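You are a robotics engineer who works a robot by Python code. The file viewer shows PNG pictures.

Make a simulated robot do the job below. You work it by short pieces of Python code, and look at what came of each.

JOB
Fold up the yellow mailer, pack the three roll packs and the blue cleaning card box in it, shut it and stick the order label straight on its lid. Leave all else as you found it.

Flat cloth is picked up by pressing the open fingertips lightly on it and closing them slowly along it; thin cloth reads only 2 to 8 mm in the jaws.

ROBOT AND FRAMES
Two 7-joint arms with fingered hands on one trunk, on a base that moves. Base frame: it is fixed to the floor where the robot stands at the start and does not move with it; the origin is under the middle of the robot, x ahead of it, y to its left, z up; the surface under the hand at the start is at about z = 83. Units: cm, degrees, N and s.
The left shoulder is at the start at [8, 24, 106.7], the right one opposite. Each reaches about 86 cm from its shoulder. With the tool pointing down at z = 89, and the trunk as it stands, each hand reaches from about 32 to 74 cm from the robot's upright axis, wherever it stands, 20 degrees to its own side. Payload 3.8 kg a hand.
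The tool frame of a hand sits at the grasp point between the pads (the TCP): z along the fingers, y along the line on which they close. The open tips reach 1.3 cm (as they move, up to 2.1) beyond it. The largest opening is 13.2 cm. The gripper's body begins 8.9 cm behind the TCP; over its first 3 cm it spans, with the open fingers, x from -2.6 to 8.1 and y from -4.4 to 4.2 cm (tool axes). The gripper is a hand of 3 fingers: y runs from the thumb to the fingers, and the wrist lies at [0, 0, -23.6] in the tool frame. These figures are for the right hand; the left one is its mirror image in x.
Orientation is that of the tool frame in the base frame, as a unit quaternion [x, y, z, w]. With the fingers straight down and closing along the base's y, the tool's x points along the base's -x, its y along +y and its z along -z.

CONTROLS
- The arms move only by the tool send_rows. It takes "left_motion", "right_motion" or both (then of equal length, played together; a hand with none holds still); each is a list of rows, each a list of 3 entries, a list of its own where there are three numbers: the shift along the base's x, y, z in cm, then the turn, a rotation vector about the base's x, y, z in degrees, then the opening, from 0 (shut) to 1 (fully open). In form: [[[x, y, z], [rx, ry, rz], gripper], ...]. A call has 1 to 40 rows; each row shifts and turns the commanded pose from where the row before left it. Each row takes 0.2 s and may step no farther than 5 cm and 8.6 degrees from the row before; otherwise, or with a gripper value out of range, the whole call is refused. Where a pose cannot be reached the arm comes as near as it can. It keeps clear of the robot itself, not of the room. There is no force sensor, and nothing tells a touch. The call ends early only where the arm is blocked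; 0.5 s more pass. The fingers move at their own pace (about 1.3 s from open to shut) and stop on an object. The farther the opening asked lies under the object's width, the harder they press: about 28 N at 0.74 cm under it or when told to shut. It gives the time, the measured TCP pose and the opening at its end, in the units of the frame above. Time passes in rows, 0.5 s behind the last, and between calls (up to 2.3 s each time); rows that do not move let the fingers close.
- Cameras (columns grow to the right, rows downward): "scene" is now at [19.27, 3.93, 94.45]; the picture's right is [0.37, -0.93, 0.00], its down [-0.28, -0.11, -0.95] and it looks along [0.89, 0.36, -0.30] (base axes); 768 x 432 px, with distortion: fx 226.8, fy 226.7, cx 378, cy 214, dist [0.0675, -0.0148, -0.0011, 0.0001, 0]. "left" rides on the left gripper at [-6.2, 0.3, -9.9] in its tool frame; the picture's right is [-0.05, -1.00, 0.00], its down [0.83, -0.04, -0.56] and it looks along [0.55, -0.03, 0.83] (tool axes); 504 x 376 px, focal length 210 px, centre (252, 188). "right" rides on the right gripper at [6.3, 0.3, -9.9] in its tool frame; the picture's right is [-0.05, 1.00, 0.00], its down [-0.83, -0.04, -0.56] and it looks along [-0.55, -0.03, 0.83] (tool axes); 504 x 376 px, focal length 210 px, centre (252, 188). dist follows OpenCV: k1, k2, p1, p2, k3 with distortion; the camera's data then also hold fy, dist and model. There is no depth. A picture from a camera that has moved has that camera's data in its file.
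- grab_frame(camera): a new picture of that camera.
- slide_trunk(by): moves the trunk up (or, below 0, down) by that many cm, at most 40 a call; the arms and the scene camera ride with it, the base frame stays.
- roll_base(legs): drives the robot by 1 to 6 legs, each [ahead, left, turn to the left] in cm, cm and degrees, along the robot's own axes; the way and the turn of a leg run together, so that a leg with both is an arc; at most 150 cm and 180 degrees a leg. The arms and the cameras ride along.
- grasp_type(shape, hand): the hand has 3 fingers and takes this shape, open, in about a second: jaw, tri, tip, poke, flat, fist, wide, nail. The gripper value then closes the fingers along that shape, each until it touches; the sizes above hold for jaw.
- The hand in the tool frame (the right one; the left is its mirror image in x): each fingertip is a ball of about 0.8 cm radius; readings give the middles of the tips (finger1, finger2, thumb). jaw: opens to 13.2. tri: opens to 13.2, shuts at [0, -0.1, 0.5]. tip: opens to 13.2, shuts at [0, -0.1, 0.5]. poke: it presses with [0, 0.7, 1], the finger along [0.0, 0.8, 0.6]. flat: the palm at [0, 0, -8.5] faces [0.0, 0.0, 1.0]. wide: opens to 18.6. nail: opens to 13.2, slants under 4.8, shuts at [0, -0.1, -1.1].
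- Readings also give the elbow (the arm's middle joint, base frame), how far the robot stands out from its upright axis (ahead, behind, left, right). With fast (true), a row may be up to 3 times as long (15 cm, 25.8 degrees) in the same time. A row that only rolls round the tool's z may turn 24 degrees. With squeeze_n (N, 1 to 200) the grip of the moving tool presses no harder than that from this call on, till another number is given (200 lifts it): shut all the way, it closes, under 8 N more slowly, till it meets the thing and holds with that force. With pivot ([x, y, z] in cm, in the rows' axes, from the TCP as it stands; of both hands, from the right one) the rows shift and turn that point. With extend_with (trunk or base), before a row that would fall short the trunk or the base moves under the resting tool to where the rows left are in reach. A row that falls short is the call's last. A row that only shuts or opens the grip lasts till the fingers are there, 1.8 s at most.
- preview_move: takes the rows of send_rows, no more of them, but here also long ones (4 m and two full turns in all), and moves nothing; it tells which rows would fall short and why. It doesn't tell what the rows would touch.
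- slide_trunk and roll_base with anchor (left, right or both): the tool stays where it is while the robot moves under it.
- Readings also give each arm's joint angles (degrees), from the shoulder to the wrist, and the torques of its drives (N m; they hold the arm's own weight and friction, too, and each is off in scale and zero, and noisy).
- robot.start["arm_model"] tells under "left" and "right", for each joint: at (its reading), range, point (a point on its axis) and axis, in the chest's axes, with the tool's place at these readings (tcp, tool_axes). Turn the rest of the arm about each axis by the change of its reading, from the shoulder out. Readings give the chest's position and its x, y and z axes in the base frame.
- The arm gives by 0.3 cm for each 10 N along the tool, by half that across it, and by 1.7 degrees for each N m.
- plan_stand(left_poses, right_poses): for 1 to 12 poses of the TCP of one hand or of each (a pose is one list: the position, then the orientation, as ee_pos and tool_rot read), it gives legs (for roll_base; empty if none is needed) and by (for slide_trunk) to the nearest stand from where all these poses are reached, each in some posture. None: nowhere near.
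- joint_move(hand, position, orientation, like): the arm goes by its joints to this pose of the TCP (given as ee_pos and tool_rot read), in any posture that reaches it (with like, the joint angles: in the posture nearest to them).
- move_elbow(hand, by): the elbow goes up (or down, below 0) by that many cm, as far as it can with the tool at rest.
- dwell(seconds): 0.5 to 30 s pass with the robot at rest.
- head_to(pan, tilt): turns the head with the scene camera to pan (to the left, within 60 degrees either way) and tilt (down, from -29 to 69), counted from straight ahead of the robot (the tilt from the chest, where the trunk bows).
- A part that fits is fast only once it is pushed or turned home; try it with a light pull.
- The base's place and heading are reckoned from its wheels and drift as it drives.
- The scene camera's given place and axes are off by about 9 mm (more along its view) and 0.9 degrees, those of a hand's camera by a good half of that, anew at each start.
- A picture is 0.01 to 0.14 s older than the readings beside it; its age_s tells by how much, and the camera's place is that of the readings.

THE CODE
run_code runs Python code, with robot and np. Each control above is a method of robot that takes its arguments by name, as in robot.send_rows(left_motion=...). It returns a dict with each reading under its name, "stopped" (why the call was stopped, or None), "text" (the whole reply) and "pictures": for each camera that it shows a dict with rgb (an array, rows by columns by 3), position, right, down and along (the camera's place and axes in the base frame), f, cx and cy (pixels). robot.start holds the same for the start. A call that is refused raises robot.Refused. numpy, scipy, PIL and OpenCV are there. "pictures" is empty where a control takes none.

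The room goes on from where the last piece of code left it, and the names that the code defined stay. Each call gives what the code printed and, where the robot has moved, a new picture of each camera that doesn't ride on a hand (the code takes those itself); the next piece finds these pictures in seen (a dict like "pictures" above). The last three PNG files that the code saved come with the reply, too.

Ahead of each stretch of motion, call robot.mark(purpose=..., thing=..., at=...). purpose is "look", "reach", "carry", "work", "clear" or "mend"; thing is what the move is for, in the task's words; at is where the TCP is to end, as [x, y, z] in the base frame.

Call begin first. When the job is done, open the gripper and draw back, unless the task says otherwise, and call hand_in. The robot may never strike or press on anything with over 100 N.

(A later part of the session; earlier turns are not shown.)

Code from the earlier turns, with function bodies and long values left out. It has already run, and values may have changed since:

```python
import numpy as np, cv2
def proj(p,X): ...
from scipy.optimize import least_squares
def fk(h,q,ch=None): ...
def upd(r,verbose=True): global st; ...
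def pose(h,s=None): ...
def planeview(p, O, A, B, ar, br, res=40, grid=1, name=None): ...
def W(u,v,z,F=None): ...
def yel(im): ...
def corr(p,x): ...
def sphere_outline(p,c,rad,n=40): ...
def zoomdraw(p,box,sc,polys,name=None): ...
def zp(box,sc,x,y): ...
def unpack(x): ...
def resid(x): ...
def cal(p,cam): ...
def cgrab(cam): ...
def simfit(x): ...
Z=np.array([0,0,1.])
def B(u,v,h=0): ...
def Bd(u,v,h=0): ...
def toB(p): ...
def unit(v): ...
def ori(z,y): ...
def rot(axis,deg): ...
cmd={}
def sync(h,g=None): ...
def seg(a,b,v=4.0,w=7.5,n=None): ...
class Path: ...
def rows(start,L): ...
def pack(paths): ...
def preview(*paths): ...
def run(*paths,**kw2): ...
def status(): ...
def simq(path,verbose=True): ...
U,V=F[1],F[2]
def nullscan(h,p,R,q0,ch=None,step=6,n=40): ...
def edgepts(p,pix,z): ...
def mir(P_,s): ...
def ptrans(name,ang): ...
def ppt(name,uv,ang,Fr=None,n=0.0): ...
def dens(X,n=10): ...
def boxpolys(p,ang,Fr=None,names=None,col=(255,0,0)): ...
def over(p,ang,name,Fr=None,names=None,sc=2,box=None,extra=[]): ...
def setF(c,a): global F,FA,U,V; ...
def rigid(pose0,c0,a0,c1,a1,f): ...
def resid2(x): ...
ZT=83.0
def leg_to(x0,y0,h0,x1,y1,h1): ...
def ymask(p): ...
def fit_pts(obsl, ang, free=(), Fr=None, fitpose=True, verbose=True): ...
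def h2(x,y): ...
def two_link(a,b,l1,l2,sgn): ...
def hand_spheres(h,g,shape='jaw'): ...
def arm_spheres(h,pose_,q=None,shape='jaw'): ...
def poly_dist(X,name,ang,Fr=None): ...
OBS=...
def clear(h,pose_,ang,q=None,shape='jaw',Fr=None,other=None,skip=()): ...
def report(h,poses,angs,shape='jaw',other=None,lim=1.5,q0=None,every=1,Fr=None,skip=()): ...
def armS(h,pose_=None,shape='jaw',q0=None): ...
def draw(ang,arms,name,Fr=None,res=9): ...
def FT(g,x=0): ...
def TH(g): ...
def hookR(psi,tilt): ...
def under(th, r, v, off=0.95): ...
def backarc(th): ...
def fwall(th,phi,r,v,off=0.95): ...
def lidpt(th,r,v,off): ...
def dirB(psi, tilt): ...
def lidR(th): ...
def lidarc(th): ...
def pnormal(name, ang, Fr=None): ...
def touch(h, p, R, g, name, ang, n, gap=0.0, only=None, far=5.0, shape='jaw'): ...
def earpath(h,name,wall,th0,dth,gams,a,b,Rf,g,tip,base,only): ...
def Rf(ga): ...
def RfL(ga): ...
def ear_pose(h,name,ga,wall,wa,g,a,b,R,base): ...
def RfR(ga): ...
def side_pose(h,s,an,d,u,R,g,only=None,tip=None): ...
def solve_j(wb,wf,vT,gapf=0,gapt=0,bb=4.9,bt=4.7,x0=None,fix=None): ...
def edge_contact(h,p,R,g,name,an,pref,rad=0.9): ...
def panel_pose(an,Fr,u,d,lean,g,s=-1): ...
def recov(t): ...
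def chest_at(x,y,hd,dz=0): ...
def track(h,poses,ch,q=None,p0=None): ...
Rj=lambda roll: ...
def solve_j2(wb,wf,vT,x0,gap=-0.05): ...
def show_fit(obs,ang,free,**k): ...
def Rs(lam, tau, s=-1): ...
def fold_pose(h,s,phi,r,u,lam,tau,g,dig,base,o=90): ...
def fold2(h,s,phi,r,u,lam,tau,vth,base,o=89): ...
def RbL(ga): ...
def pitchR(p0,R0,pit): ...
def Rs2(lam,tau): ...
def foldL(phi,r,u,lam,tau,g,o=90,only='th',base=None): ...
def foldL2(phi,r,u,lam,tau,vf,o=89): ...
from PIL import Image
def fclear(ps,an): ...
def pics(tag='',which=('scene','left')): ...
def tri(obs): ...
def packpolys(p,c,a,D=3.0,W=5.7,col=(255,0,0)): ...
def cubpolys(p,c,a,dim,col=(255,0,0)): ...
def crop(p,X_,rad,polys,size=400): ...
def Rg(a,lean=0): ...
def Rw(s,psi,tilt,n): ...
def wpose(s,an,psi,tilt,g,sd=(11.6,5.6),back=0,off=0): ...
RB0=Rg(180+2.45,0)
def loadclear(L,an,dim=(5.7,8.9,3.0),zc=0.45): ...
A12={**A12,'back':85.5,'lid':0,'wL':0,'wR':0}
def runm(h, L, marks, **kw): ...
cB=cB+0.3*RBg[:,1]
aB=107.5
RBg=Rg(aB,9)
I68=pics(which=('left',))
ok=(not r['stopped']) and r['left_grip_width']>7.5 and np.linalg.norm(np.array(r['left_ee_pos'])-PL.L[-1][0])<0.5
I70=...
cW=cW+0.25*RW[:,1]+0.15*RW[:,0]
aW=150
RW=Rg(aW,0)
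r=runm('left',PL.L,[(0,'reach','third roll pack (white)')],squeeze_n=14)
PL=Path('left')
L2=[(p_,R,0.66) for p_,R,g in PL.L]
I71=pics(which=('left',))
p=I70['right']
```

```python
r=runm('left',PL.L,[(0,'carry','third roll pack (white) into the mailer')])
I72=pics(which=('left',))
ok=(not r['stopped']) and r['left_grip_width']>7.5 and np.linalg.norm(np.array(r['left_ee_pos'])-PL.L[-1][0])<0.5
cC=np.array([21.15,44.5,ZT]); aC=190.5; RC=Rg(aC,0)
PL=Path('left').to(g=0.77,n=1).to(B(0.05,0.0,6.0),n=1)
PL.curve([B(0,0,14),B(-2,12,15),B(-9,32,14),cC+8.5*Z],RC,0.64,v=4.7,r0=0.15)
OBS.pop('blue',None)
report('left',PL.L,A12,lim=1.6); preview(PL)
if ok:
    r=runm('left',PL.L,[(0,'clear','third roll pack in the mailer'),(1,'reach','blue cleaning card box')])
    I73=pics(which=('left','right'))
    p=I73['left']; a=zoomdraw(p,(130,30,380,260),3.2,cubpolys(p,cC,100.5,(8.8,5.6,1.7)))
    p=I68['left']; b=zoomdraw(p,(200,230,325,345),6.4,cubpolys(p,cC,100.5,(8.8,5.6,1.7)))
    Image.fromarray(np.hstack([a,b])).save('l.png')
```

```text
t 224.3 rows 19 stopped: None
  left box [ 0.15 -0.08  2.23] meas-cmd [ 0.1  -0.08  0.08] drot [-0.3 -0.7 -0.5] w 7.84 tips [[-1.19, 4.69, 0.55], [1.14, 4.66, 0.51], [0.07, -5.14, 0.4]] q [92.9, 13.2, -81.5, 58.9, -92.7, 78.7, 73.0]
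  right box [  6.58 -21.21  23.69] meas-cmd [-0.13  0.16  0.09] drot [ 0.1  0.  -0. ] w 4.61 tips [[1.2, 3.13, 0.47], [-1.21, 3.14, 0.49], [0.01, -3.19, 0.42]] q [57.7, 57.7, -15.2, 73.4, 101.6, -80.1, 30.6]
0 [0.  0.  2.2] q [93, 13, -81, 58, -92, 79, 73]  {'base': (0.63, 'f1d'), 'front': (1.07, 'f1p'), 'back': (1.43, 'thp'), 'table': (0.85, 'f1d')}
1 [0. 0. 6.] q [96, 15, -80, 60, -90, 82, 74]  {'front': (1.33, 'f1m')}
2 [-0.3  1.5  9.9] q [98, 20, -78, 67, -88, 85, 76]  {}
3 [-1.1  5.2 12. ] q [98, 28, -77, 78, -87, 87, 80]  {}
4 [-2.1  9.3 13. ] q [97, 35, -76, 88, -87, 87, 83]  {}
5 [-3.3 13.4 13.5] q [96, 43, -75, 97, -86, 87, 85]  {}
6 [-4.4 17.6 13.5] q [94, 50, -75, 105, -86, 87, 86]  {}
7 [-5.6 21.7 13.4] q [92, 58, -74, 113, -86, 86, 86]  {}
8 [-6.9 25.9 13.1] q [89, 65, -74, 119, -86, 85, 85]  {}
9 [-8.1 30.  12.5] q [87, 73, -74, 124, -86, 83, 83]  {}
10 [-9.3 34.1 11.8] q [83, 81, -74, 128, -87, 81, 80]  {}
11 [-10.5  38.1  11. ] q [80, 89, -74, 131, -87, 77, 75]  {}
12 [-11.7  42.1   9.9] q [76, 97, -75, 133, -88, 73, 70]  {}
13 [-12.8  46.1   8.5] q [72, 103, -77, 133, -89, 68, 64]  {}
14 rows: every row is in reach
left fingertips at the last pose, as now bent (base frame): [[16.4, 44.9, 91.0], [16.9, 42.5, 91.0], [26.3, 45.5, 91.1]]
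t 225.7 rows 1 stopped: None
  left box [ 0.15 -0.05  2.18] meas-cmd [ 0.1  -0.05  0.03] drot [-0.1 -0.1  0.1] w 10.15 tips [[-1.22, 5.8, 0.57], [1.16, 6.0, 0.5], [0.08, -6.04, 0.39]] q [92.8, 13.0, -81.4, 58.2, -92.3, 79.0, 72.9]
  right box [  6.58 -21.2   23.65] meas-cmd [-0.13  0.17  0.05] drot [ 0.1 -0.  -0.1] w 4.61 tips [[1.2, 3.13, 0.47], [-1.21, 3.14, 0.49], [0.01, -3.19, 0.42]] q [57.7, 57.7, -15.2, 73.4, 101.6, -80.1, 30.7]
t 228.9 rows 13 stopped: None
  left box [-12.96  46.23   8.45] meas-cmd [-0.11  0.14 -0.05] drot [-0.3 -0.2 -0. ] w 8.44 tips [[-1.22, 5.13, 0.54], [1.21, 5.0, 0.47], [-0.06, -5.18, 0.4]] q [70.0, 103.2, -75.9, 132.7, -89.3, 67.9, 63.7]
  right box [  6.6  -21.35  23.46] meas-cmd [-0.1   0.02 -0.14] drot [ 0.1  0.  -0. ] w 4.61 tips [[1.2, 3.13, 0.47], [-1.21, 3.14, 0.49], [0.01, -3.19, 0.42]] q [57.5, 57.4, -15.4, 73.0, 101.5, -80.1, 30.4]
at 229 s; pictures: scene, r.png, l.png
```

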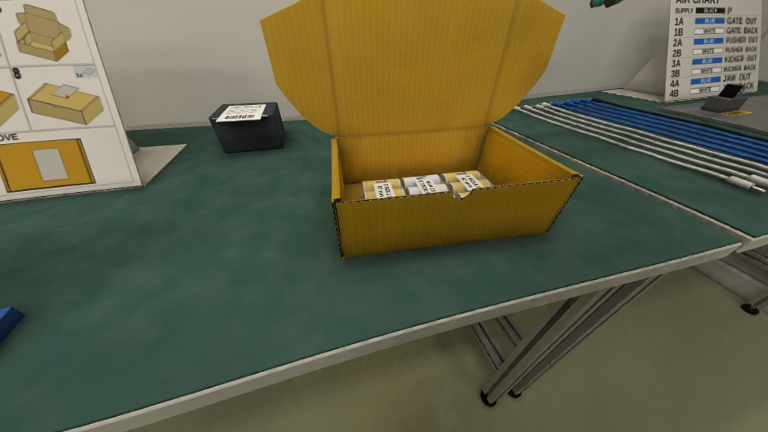

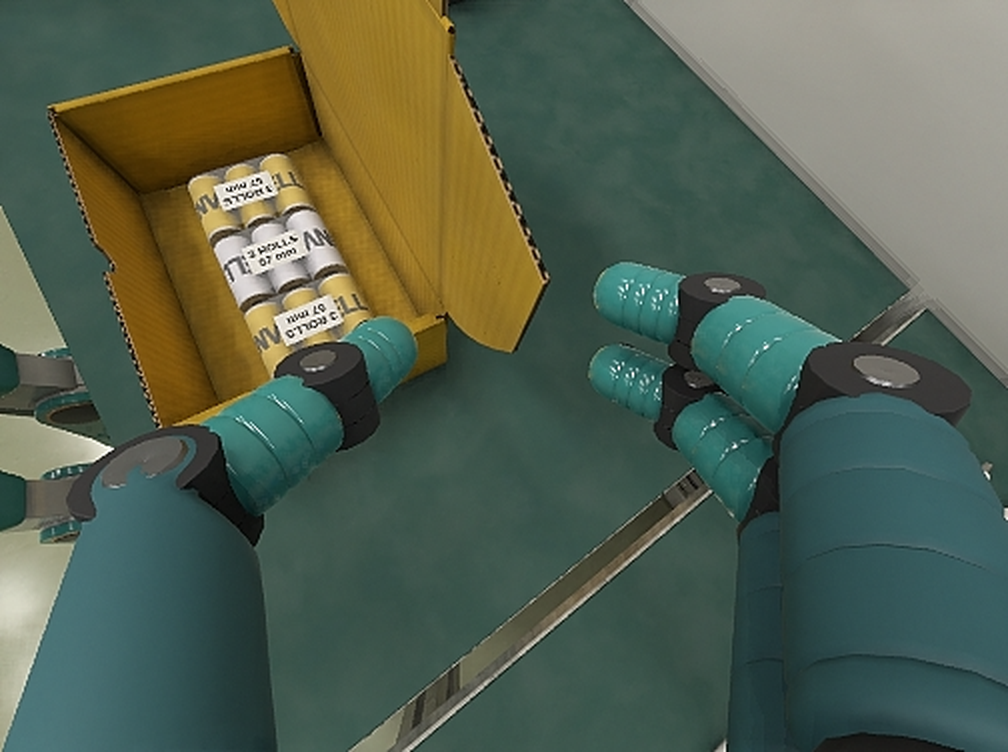

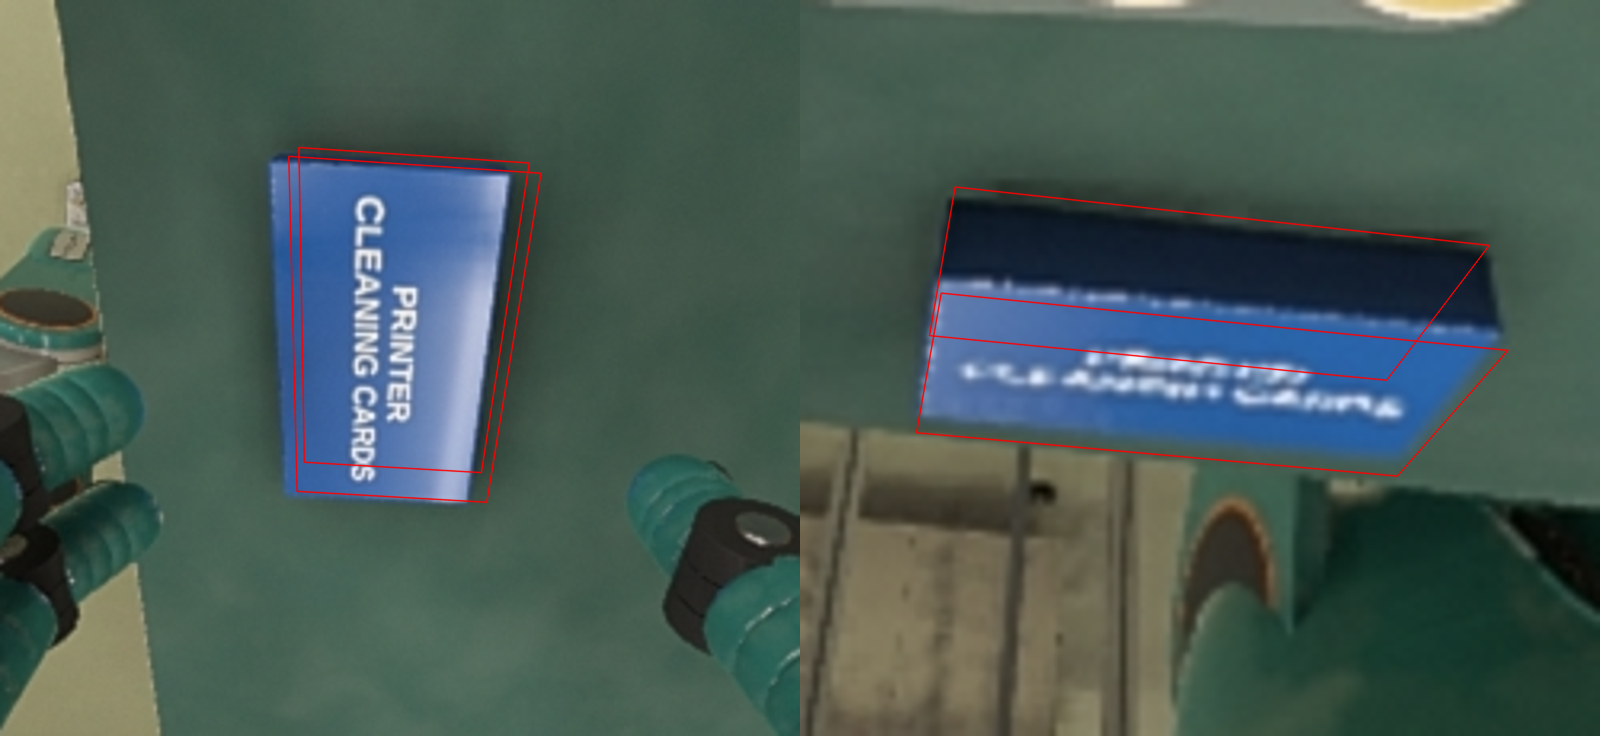

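```python
cC=cC+0.55*RC[:,1]+0.1*RC[:,0]
p=I73['left']; a=zoomdraw(p,(130,30,380,260),3.2,cubpolys(p,cC,100.5,(8.8,5.4,1.4)))
p=I68['left']; b=zoomdraw(p,(200,230,325,345),6.4,cubpolys(p,cC,100.5,(8.8,5.4,1.4)))
Image.fromarray(np.hstack([a,b])).save('z1.png')
PL=Path('left').to(cC+1.5*Z,RC,0.58,n=3).to(g=0.0,n=1)
r=runm('left',PL.L,[(0,'reach','blue cleaning card box')],squeeze_n=10)
I74=pics(which=('left',))
PL=Path('left')
PL.curve([cC+9*Z,B(-7,30,14),B(-3,14,14.5),B(0.3,-0.5,15),B(0.3,0.0,8.5)],RB0,0.0,v=4.7,r1=0.85)
PL.to(B(0.3,0.0,5.8),n=1).to(B(0.3,0.0,4.7),n=1)
L2=[(p_,R,0.41) for p_,R,g in PL.L]
report('left',L2,A12,lim=1.6); loadclear(L2,A12,dim=(8.8,5.4,1.4),zc=0.8)
preview(PL)
```

```text
t 233.2 rows 4 stopped: None
  left box [-13.28  45.86   1.59] meas-cmd [ 0.09 -0.06  0.09] drot [-0.3 -0.2  0.1] w 0.0 tips [[-1.23, 0.43, 0.51], [1.22, 0.36, 0.48], [-0.02, -0.37, 0.29]] q [65.7, 96.5, -83.8, 130.2, -100.8, 60.4, 68.8]
  right box [  6.57 -21.32  23.51] meas-cmd [-0.13  0.05 -0.09] drot [ 0.1 -0.  -0.1] w 4.61 tips [[1.2, 3.13, 0.47], [-1.21, 3.14, 0.49], [0.01, -3.19, 0.42]] q [57.5, 57.2, -15.5, 72.8, 101.4, -80.0, 30.2]
0 [-12.7  44.1   5.4] q [71, 97, -81, 132, -95, 66, 69]  {}
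1 [-11.4  40.6   8. ] q [75, 92, -78, 131, -92, 72, 73]  {}
2 [-10.   36.6   9.7] q [79, 85, -76, 129, -90, 77, 77]  {}
3 [-8.7 32.5 11. ] q [83, 77, -75, 126, -88, 80, 80]  {}
4 [-7.4 28.3 12. ] q [86, 69, -75, 121, -87, 83, 83]  {}
5 [-6.1 24.  12.7] q [89, 62, -75, 115, -87, 85, 85]  {}
6 [-4.8 19.7 13.2] q [92, 54, -75, 108, -87, 86, 85]  {}
7 [-3.6 15.4 13.5] q [94, 46, -75, 101, -87, 87, 85]  {}
8 [-2.5 11.  13.5] q [96, 38, -76, 92, -87, 87, 83]  {}
9 [-1.4  6.6 13.1] q [98, 30, -76, 81, -87, 87, 80]  {}
10 [-0.3  2.4 11.9] q [99, 22, -77, 69, -88, 87, 76]  {}
11 [ 0.3 -0.   8.5] q [97, 15, -78, 60, -89, 84, 73]  {}
12 [ 0.3 -0.   5.8] q [95, 14, -80, 59, -91, 82, 73]  {}
13 [ 0.3 -0.   4.7] q [94, 13, -80, 58, -91, 81, 72]  {}
14 rows: every row is in reach
left fingertips at the last pose, as now bent (base frame): [[35.9, 0.2, 87.2], [36.0, -2.2, 87.2], [36.7, -1.0, 87.4]]
at 233 s; pictures: scene, z1.png, l.png
```

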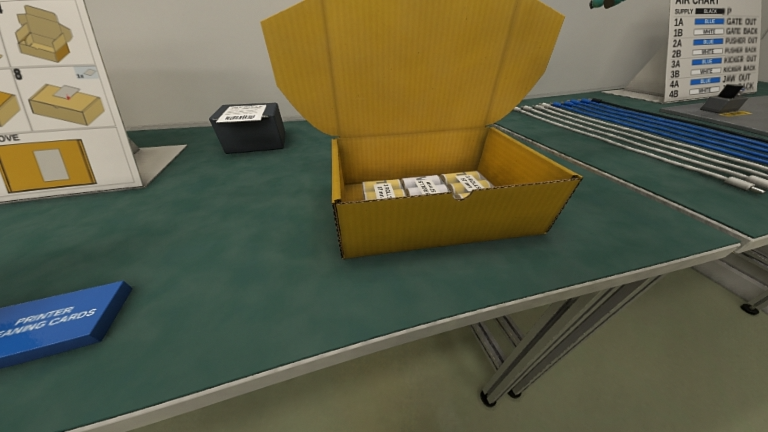

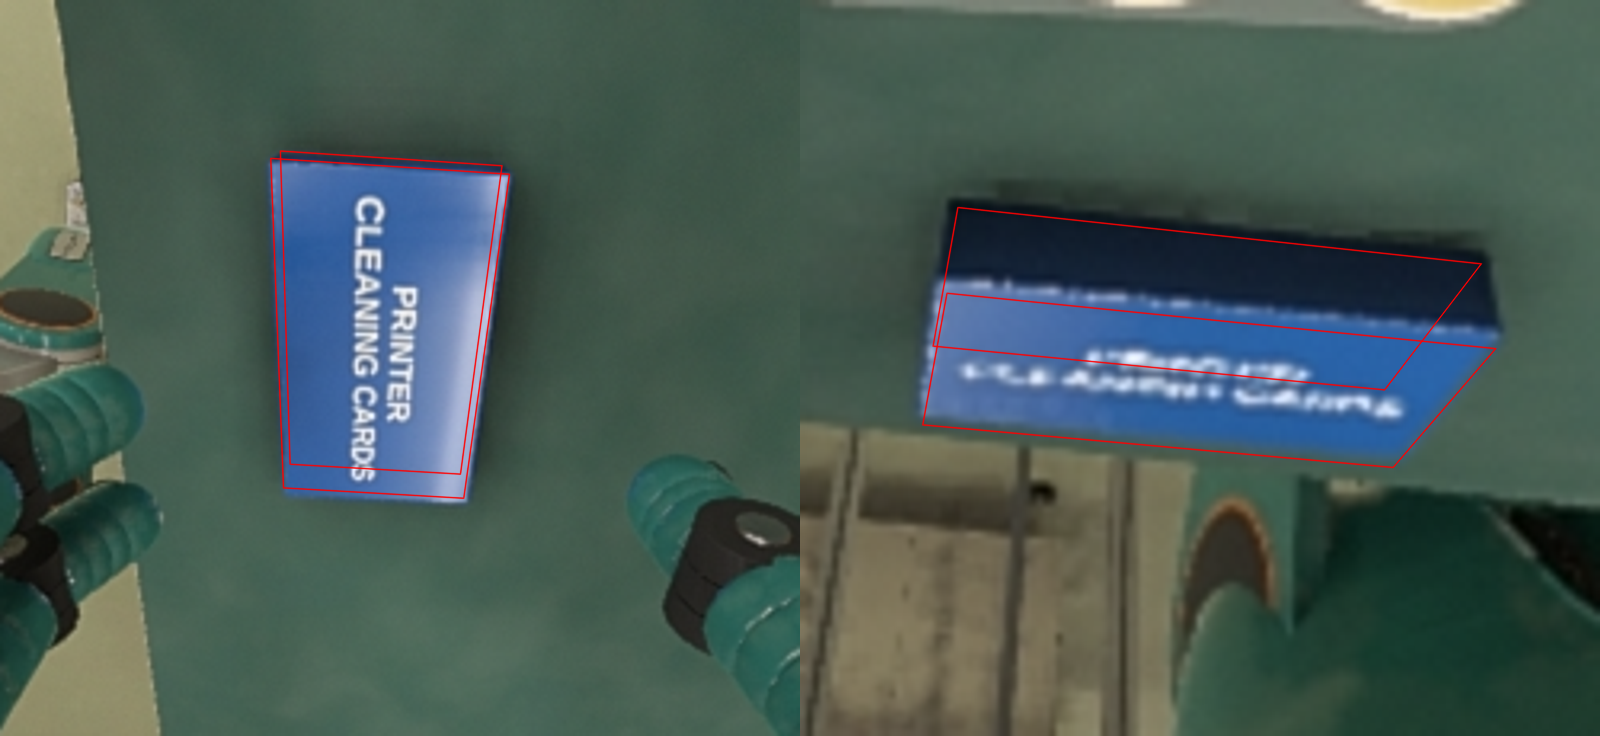

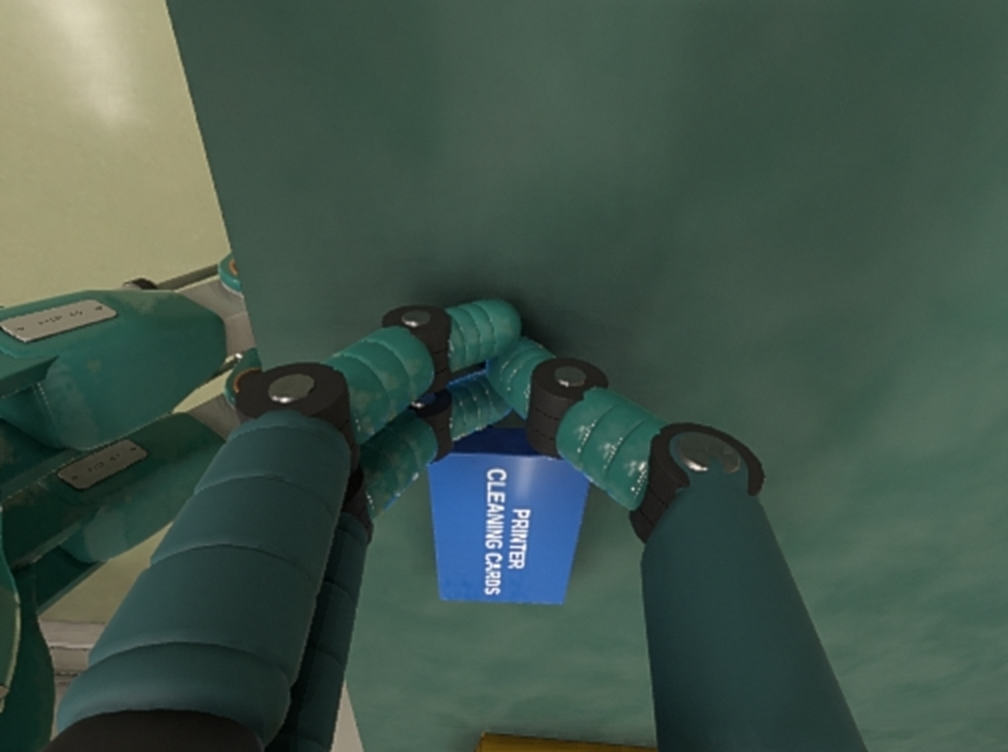

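```python
Sc=cgrab('scene'); Lc=cgrab('left')
zoomdraw(Lc,(190,140,330,320),6,[],'z1.png')
zoomdraw(Sc,(0,265,150,385),7,[],'z2.png')
zoomdraw(I71['left'],(280,255,385,345),9,[],'z3.png')
print(r['text'])
```

```text
t: 233.2
left_ee_pos: [20.72, 44.25, 84.59]
left_tool_rot: [0.769, -0.639, 0.003, 0.001]
left_grip_width: 0.0
left_shape: jaw
left_fingertips: [[-1.23, 0.43, 0.51], [1.22, 0.36, 0.48], [-0.02, -0.37, 0.29]]
left_joint angles: [65.7, 96.5, -83.8, 130.2, -100.8, 60.4, 68.8]
left_joint torques: [7.1, 7.09, 5.87, 0.15, -0.04, -0.05, 0.2]
left_elbow: [4.67, 64.6, 123.42]
right_ee_pos: [43.43, -22.02, 106.51]
right_tool_rot: [0.739, 0.512, 0.404, -0.173]
right_grip_width: 4.61
right_shape: jaw
right_fingertips: [[1.2, 3.13, 0.47], [-1.21, 3.14, 0.49], [0.01, -3.19, 0.42]]
right_joint angles: [57.5, 57.2, -15.5, 72.8, 101.4, -80.0, 30.2]
right_joint torques: [14.78, 10.22, 5.87, 3.45, 0.51, 0.43, 0.09]
right_elbow: [5.71, -37.28, 110.5]
left joints allow a turn about the tool's z of: [240.0, -100.0]
trunk travel left (down, up): [-47.4, 0.7]
robot x, y, heading: [-13.29, 11.63, -6.5]
stands out: [65.1, 28.0, 62.3, 54.2]
chest position: [-14.39, 11.79, 117.95]
chest axes: [[0.9826, -0.1114, -0.1485], [0.1126, 0.9936, 0.0], [0.1476, -0.0167, 0.9889]]
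head pan, tilt: [0.0, 38.1]
at 233 s; pictures: z1.png, z2.png, z3.png
```

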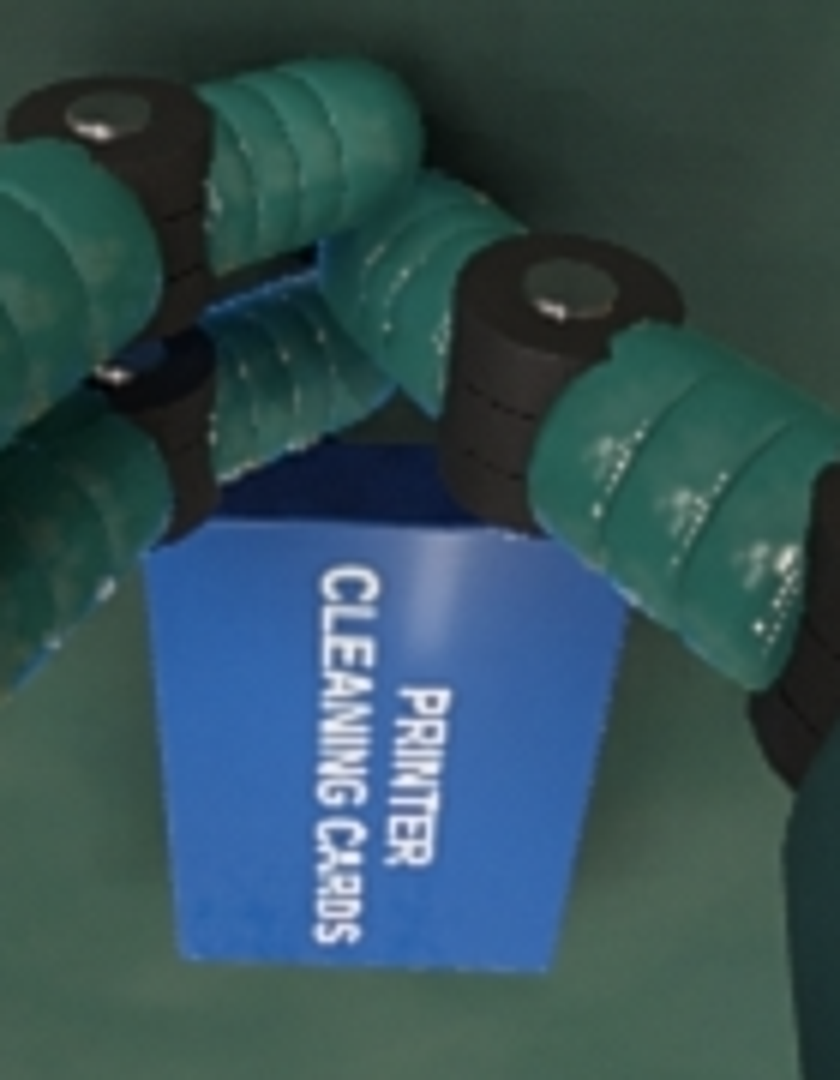

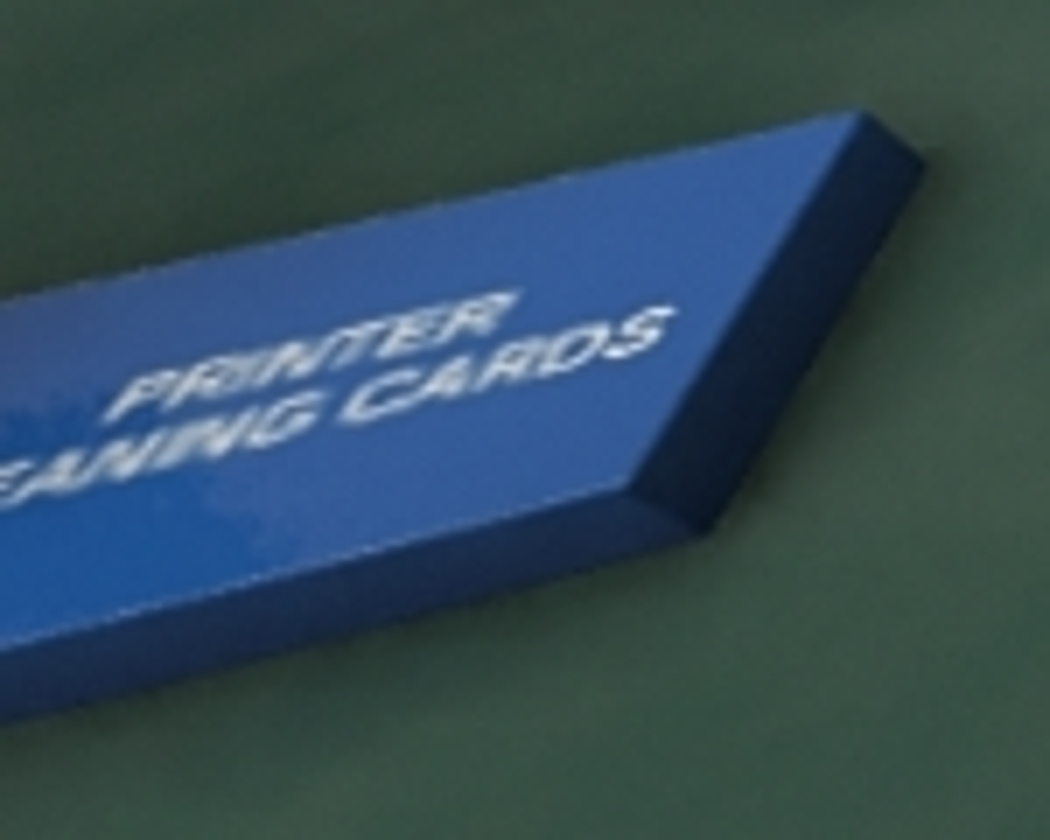

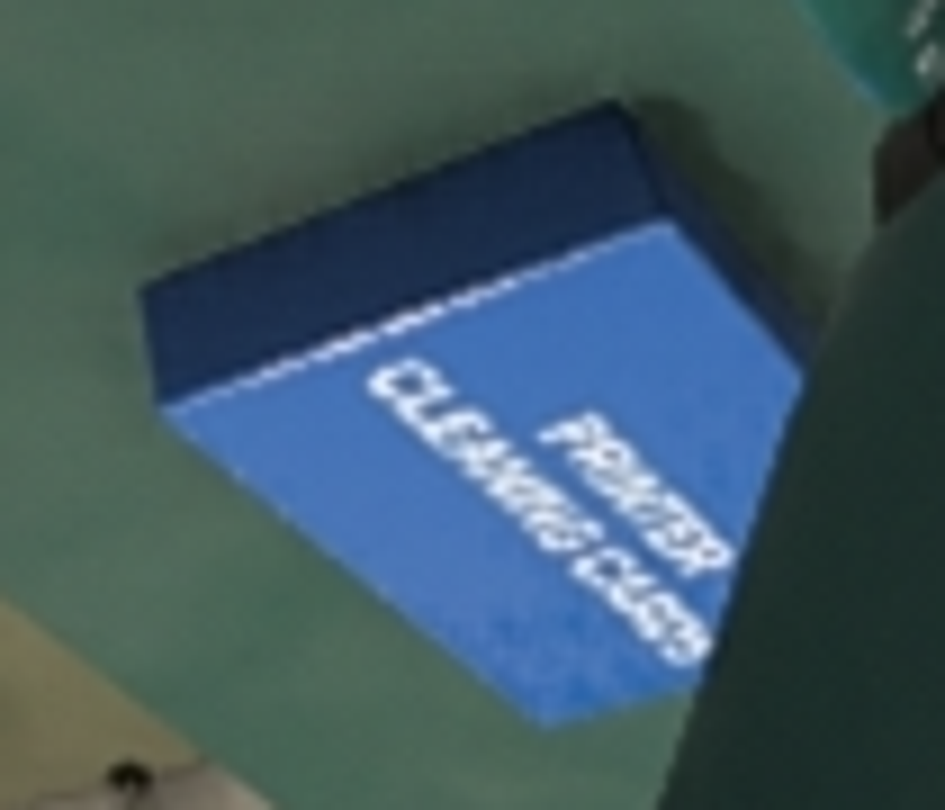

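```python
def zp(box,sc,x,y): return (box[0]+(x+0.5)/sc-0.5,box[1]+(y+0.5)/sc-0.5)
def cpt(c,a,dim,i,j,k):
    e=np.array([np.cos(np.radians(a)),np.sin(np.radians(a)),0]); f=np.cross(Z,e)
    return np.array([c[0],c[1],ZT])+i*dim[0]/2*e+j*dim[1]/2*f+k*dim[2]*Z
# i=+1: left (+y) end; j=+1: side toward the robot
b71=(280,255); b73=(130,30); bn=(190,140); bs=(0,265); b68=(200,230)
old=[(I71['left'],(1,1,0),zp(b71,9,138,292)),(I71['left'],(1,-1,0),zp(b71,9,615,100)),(I71['left'],(1,1,1),zp(b71,9,160,410)),(I71['left'],(1,-1,1),zp(b71,9,672,222)),(I71['left'],(-1,1,1),zp(b71,9,542,728)),
 (I73['left'],(1,1,1),zp(b73,3.2,270,161)),(I73['left'],(1,-1,1),zp(b73,3.2,511,176)),(I73['left'],(-1,1,1),zp(b73,3.2,283,493)),(I73['left'],(-1,-1,1),zp(b73,3.2,468,503)),
 (I68['left'],(1,-1,0),zp(b68,6.4,150,198)),(I68['left'],(-1,-1,0),zp(b68,6.4,688,252)),(I68['left'],(1,-1,1),zp(b68,6.4,135,283)),(I68['left'],(-1,-1,1),zp(b68,6.4,702,333))]
new=[(Lc,(1,1,1),zp(bn,6,140,515)),(Lc,(-1,1,1),zp(bn,6,180,957)),(Lc,(-1,-1,1),zp(bn,6,549,970))]
def rs(x):
    o=[proj(p,cpt(x[0:2],x[2],x[6:9],*ijk)[None])[0]-np.array(px) for p,ijk,px in old]
    o+=[proj(p,cpt(x[3:5],x[5],x[6:9],*ijk)[None])[0]-np.array(px) for p,ijk,px in new]
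    return np.concatenate(o)
s=least_squares(rs,[20.6,44.3,100.5,22,38,101,8.8,5.4,1.4],loss='soft_l1'); print(s.x.round(2),s.fun.round(1))
cC2=np.array([s.x[3],s.x[4],ZT]); aC2=s.x[5]; dC=s.x[6:9]
pp,RR=pose('left')[:2]; print('box centre in tool frame',(RR.T@(cC2-pp)).round(2))
zoomdraw(Lc,(190,140,330,320),6,cubpolys(Lc,cC2,aC2,dC),'z1.png'); zoomdraw(Sc,(0,265,150,385),7,cubpolys(Sc,cC2,aC2,dC),'z2.png');
```

```text
[ 20.78  44.23 101.15  22.66  36.58 101.67   8.97   5.49   1.31] [-0.8  0.2 -0.1  0.4 -1.1  0.7 -0.6  0.6 -0.7  0.   0.9 -0.5  1.1 -1.1
  1.7 -0.3  0.7 -0.7  1.1  0.8  1.   0.9  1.8  0.   1.   0.7  0.1  0.4
  0.1 -0.4 -0.2 -0.4]
box centre in tool frame [ 7.89 -0.49  1.64]
at 233 s; pictures: z1.png, z2.png
```

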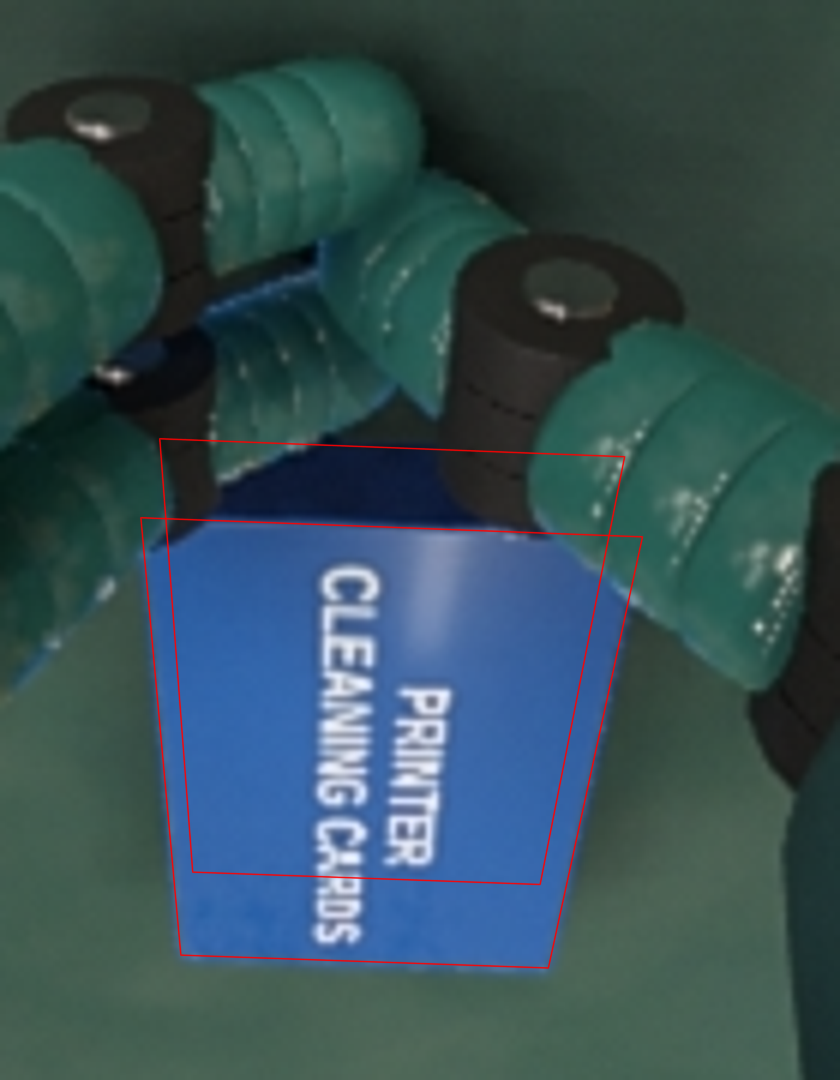

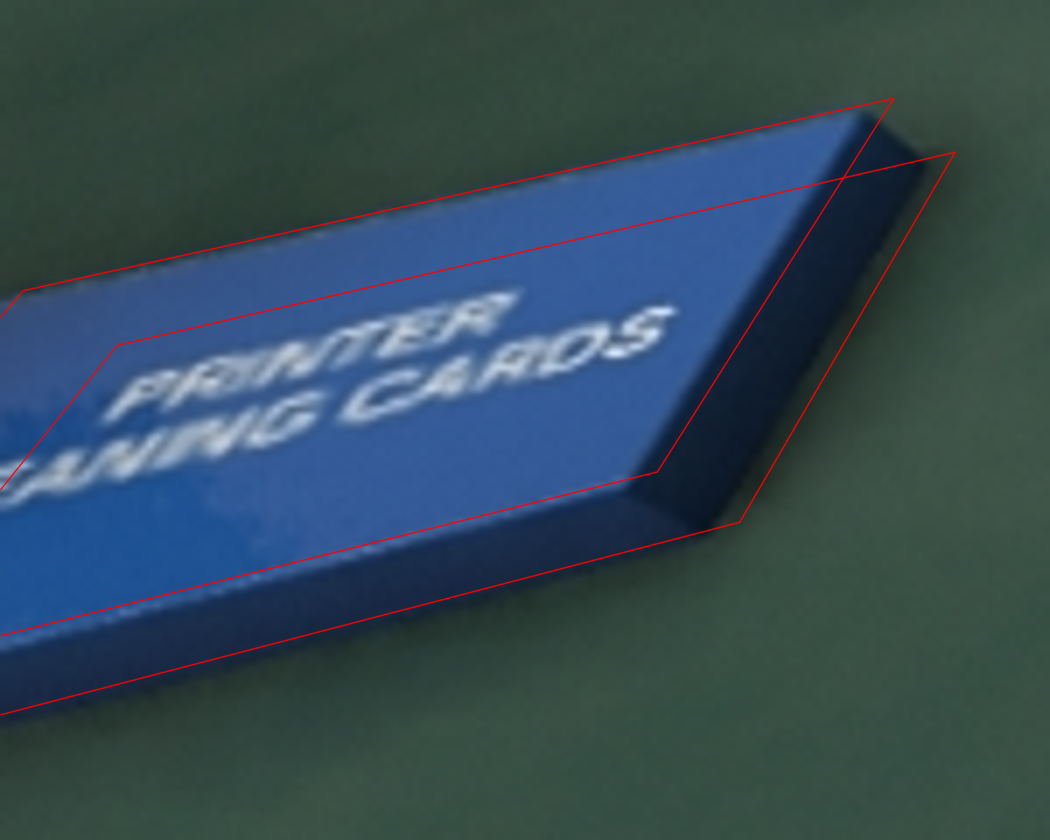

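```python
RC2=Rg(aC2+90,0); p0=cmd['left'][0]
PL=Path('left').to(p0+1.6*Z+0.2*RC[:,0],None,0.0,n=1)
PL.curve([p0+4.5*Z+1.5*RC[:,0],cC2+5.5*Z,cC2+4.0*Z],RC2,0.55,n=5)
PL.to(cC2+2.5*Z,n=1).to(cC2+1.45*Z,n=1)
robot.mark(purpose='mend',thing='blue cleaning card box',at=(cC2+1.45*Z).tolist())
r=run(PL)
I75=pics(which=('left',))
p=I75['left']; zoomdraw(p,(100,60,400,300),3.4,cubpolys(p,cC2,aC2,dC),'l.png');
```

```text
t 235.3 rows 8 stopped: None
  left box [-11.43  38.11   1.51] meas-cmd [0.24 0.   0.06] drot [-0.1 -0.3 -0.1] w 7.27 tips [[-1.23, 4.36, 0.63], [1.12, 4.37, 0.61], [0.06, -4.47, 0.41]] q [68.7, 82.5, -80.1, 128.8, -102.9, 68.6, 82.2]
  right box [  6.68 -21.26  23.68] meas-cmd [-0.03  0.1   0.08] drot [ 0.1 -0.  -0.1] w 4.61 tips [[1.2, 3.13, 0.47], [-1.21, 3.14, 0.49], [0.01, -3.19, 0.42]] q [57.5, 57.3, -15.5, 72.8, 101.4, -80.0, 30.2]
at 235 s; pictures: scene, l.png
```

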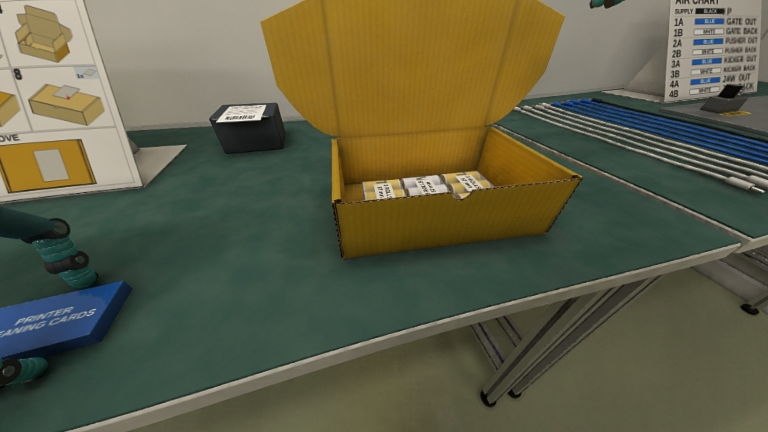

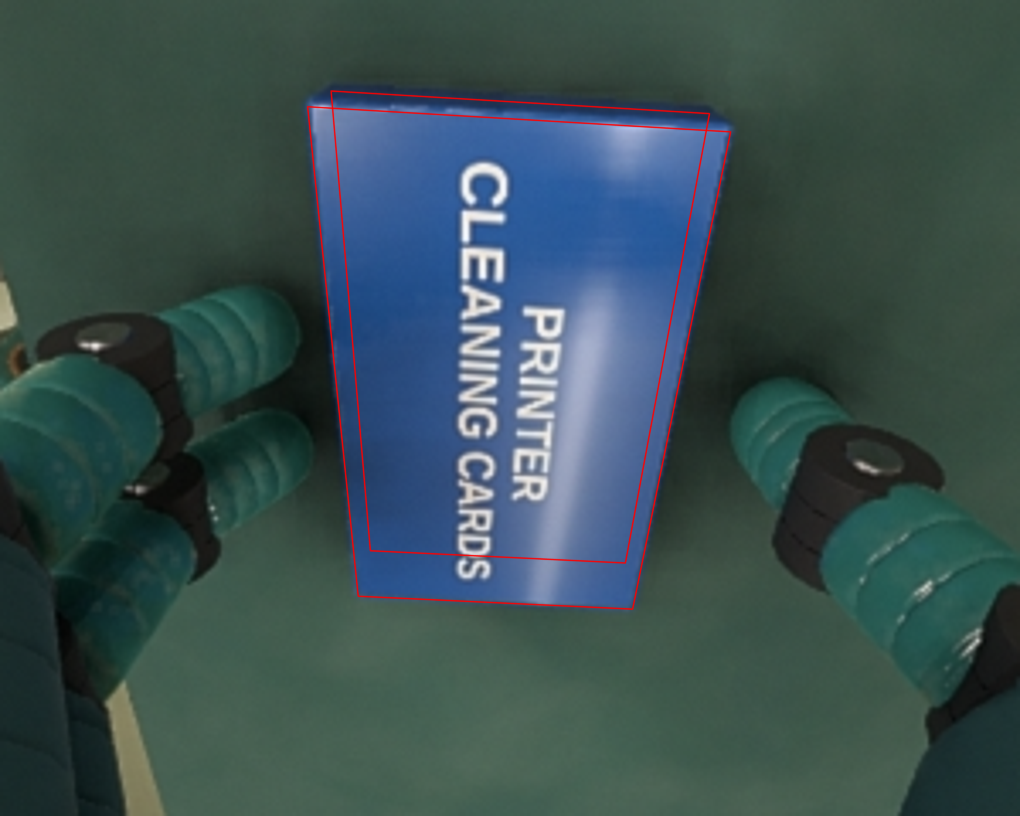

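```python
Rt=rot(RC2[:,0],-1.8)@RC2
print('thumb dz',(Rt@TH(.4))[2]-(RC2@TH(.4))[2])
if (Rt@TH(.4))[2]>(RC2@TH(.4))[2]: Rt=rot(RC2[:,0],1.8)@RC2
PL=Path('left').to(cC2+1.38*Z,Rt,0.44,n=3).to(g=0.385,n=1)
robot.mark(purpose='mend',thing='blue cleaning card box',at=(cC2+1.38*Z).tolist())
r=run(PL,squeeze_n=10)
I76=pics(which=('left',))
p=I76['left']; zoomdraw(p,(100,60,400,300),3.4,cubpolys(p,cC2,aC2,dC),'l.png');
```

```text
thumb dz -0.10940150134724697
t 237.3 rows 4 stopped: None
  left box [-11.48  38.15   1.5 ] meas-cmd [0.2  0.03 0.12] drot [-0.2 -0.4 -0.2] w 5.12 tips [[-1.17, 3.4, 0.5], [1.19, 3.33, 0.5], [-0.01, -3.4, 0.43]] q [68.8, 82.3, -79.9, 127.5, -100.6, 68.9, 80.5]
  right box [  6.67 -21.24  23.67] meas-cmd [-0.04  0.12  0.07] drot [ 0.1 -0.  -0.1] w 4.61 tips [[1.2, 3.13, 0.47], [-1.21, 3.14, 0.49], [0.01, -3.19, 0.42]] q [57.5, 57.2, -15.5, 72.8, 101.4, -80.0, 30.2]
at 237 s; pictures: scene, l.png
```

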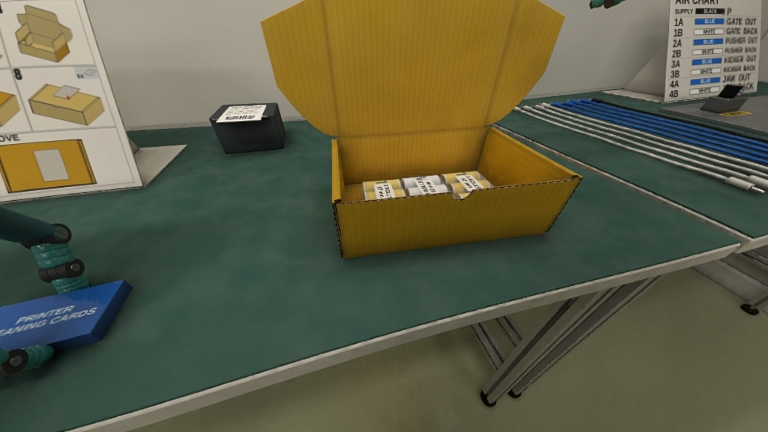

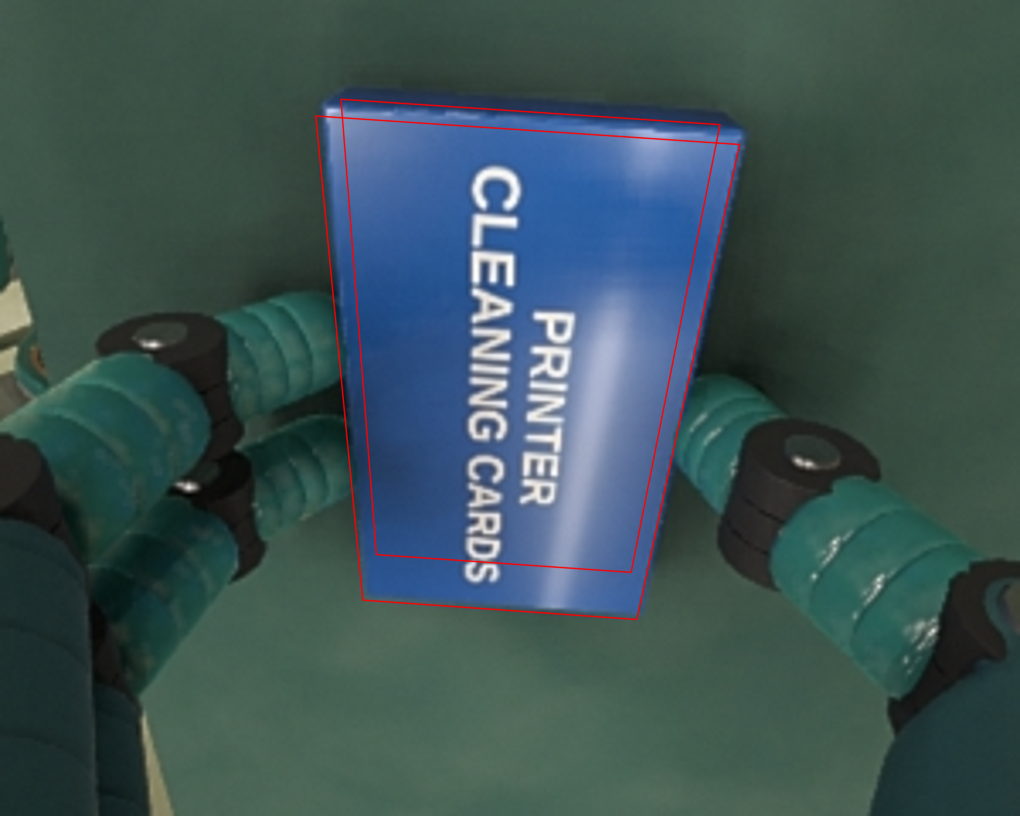

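```python
RT=Rt; Rpl=rot(Z,182.45-(aC2+90))@RT
PL=Path('left').to(cC2+2.4*Z,n=1).to(cC2+4.0*Z-0.3*V,n=1)
robot.mark(purpose='carry',thing='blue cleaning card box into the mailer',at=B(0.3,0,4.65).tolist())
r=run(PL)
I77=pics(which=('left',))
p=I77['left']; zoomdraw(p,(100,60,400,300),3.4,cubpolys(I76['left'],cC2,aC2,dC),'l.png');
```

```text
t 238.4 rows 2 stopped: None
  left box [-11.6   37.87   4.05] meas-cmd [0.07 0.06 0.05] drot [-0.2 -0.4 -0.1] w 5.13 tips [[-1.17, 3.4, 0.5], [1.19, 3.33, 0.5], [0.02, -3.47, 0.44]] q [73.5, 84.9, -79.6, 130.0, -96.8, 70.7, 80.7]
  right box [  6.52 -21.39  23.69] meas-cmd [-0.18 -0.02  0.09] drot [ 0.  -0.1 -0.1] w 4.61 tips [[1.2, 3.13, 0.47], [-1.21, 3.14, 0.49], [0.01, -3.19, 0.42]] q [57.9, 57.9, -15.0, 73.7, 101.6, -80.1, 30.9]
at 238 s; pictures: scene, l.png
```

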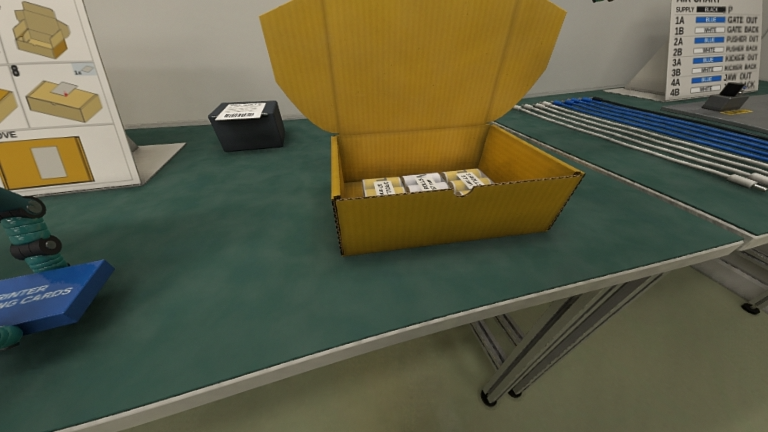

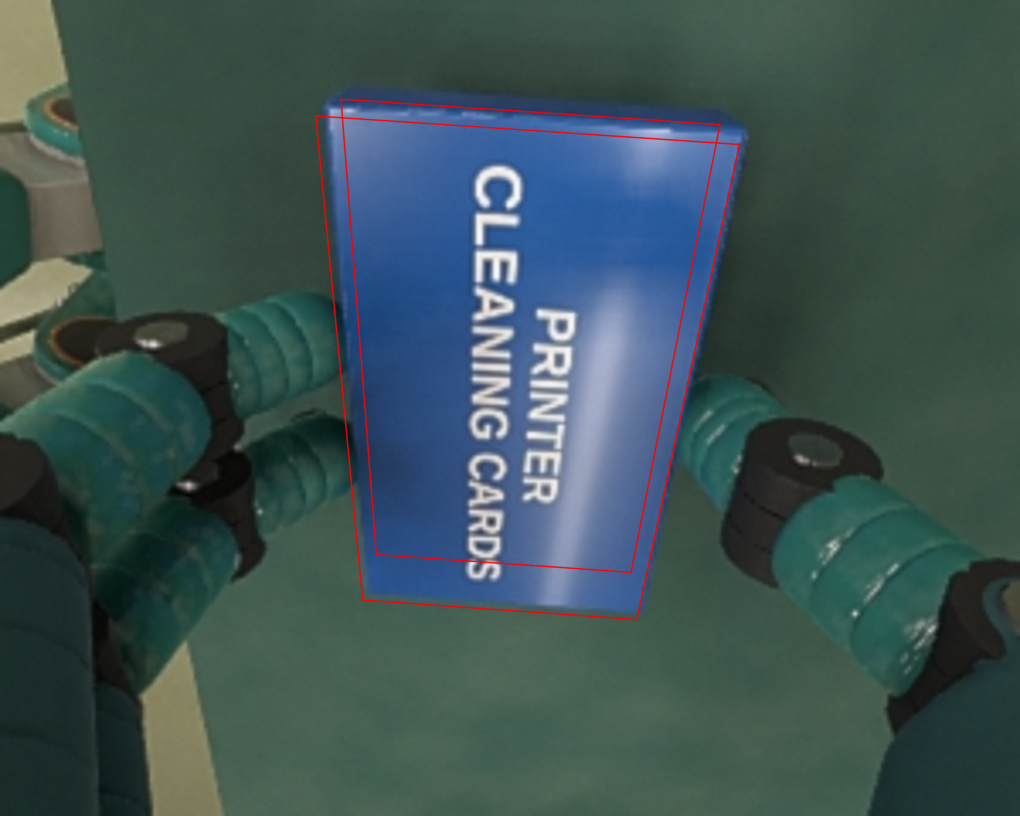

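```python
PL=Path('left')
PL.curve([B(-10.5,35,10),B(-6,24,14),B(-2,12,14),B(0.2,-0.3,14.5),B(0.2,0.0,8.5)],Rpl,None,v=3.6,r1=0.85)
PL.to(B(0.2,0.0,6.0),n=1).to(B(0.2,0.0,5.0),n=1).to(B(0.2,0.0,4.62),n=1)
report('left',PL.L,A12,lim=1.6); loadclear(PL.L,A12,dim=(9,5.5,1.3),zc=0.85)
r=run(PL)
I78=pics(which=('left','right'))
```

```text
0 [-10.9  35.8   6.6] q [78, 82, -78, 129, -92, 75, 82]  {}
1 [-9.8 33.2  8.6] q [81, 78, -76, 127, -90, 78, 83]  {}
2 [-8.7 30.3 10. ] q [84, 73, -75, 124, -88, 81, 85]  {}
3 [-7.6 27.3 11.1] q [87, 67, -75, 120, -87, 83, 86]  {}
4 [-6.5 24.2 11.9] q [89, 62, -75, 115, -86, 85, 86]  {}
5 [-5.5 21.  12.5] q [91, 56, -75, 110, -85, 86, 86]  {}
6 [-4.4 17.7 13. ] q [93, 50, -75, 104, -85, 87, 86]  {}
7 [-3.4 14.5 13.2] q [95, 45, -75, 98, -85, 87, 84]  {}
8 [-2.5 11.2 13.3] q [97, 39, -75, 91, -85, 88, 83]  {}
9 [-1.6  7.9 13.1] q [98, 33, -76, 83, -85, 88, 80]  {}
10 [-0.8  4.6 12.6] q [99, 26, -76, 74, -85, 88, 77]  {}
11 [-0.1  1.5 11.3] q [100, 20, -77, 65, -86, 87, 74]  {}
12 [ 0.2 -0.   8.5] q [98, 15, -78, 59, -87, 85, 72]  {}
13 [ 0.2 -0.   6. ] q [96, 14, -79, 58, -89, 83, 72]  {}
14 [ 0.2 -0.   5. ] q [96, 14, -80, 57, -89, 82, 71]  {}
15 [ 0.2 -0.   4.6] q [95, 13, -80, 57, -89, 82, 71]  {}
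t 242.0 rows 16 stopped: None
  left box [ 0.28 -0.11  4.69] meas-cmd [ 0.08 -0.11  0.07] drot [-0.2 -0.4  0.1] w 5.12 tips [[-1.23, 3.49, 0.55], [1.19, 3.37, 0.64], [0.02, -3.47, 0.44]] q [94.7, 13.0, -79.5, 56.5, -90.0, 82.1, 71.2]
  right box [  6.68 -21.36  23.6 ] meas-cmd [-0.02  0.01  0.  ] drot [ 0.1 -0.  -0.1] w 4.61 tips [[1.2, 3.13, 0.47], [-1.21, 3.14, 0.49], [0.01, -3.19, 0.42]] q [57.7, 57.6, -15.2, 73.3, 101.5, -80.1, 30.6]
at 242 s; pictures: scene, l.png, r.png
```

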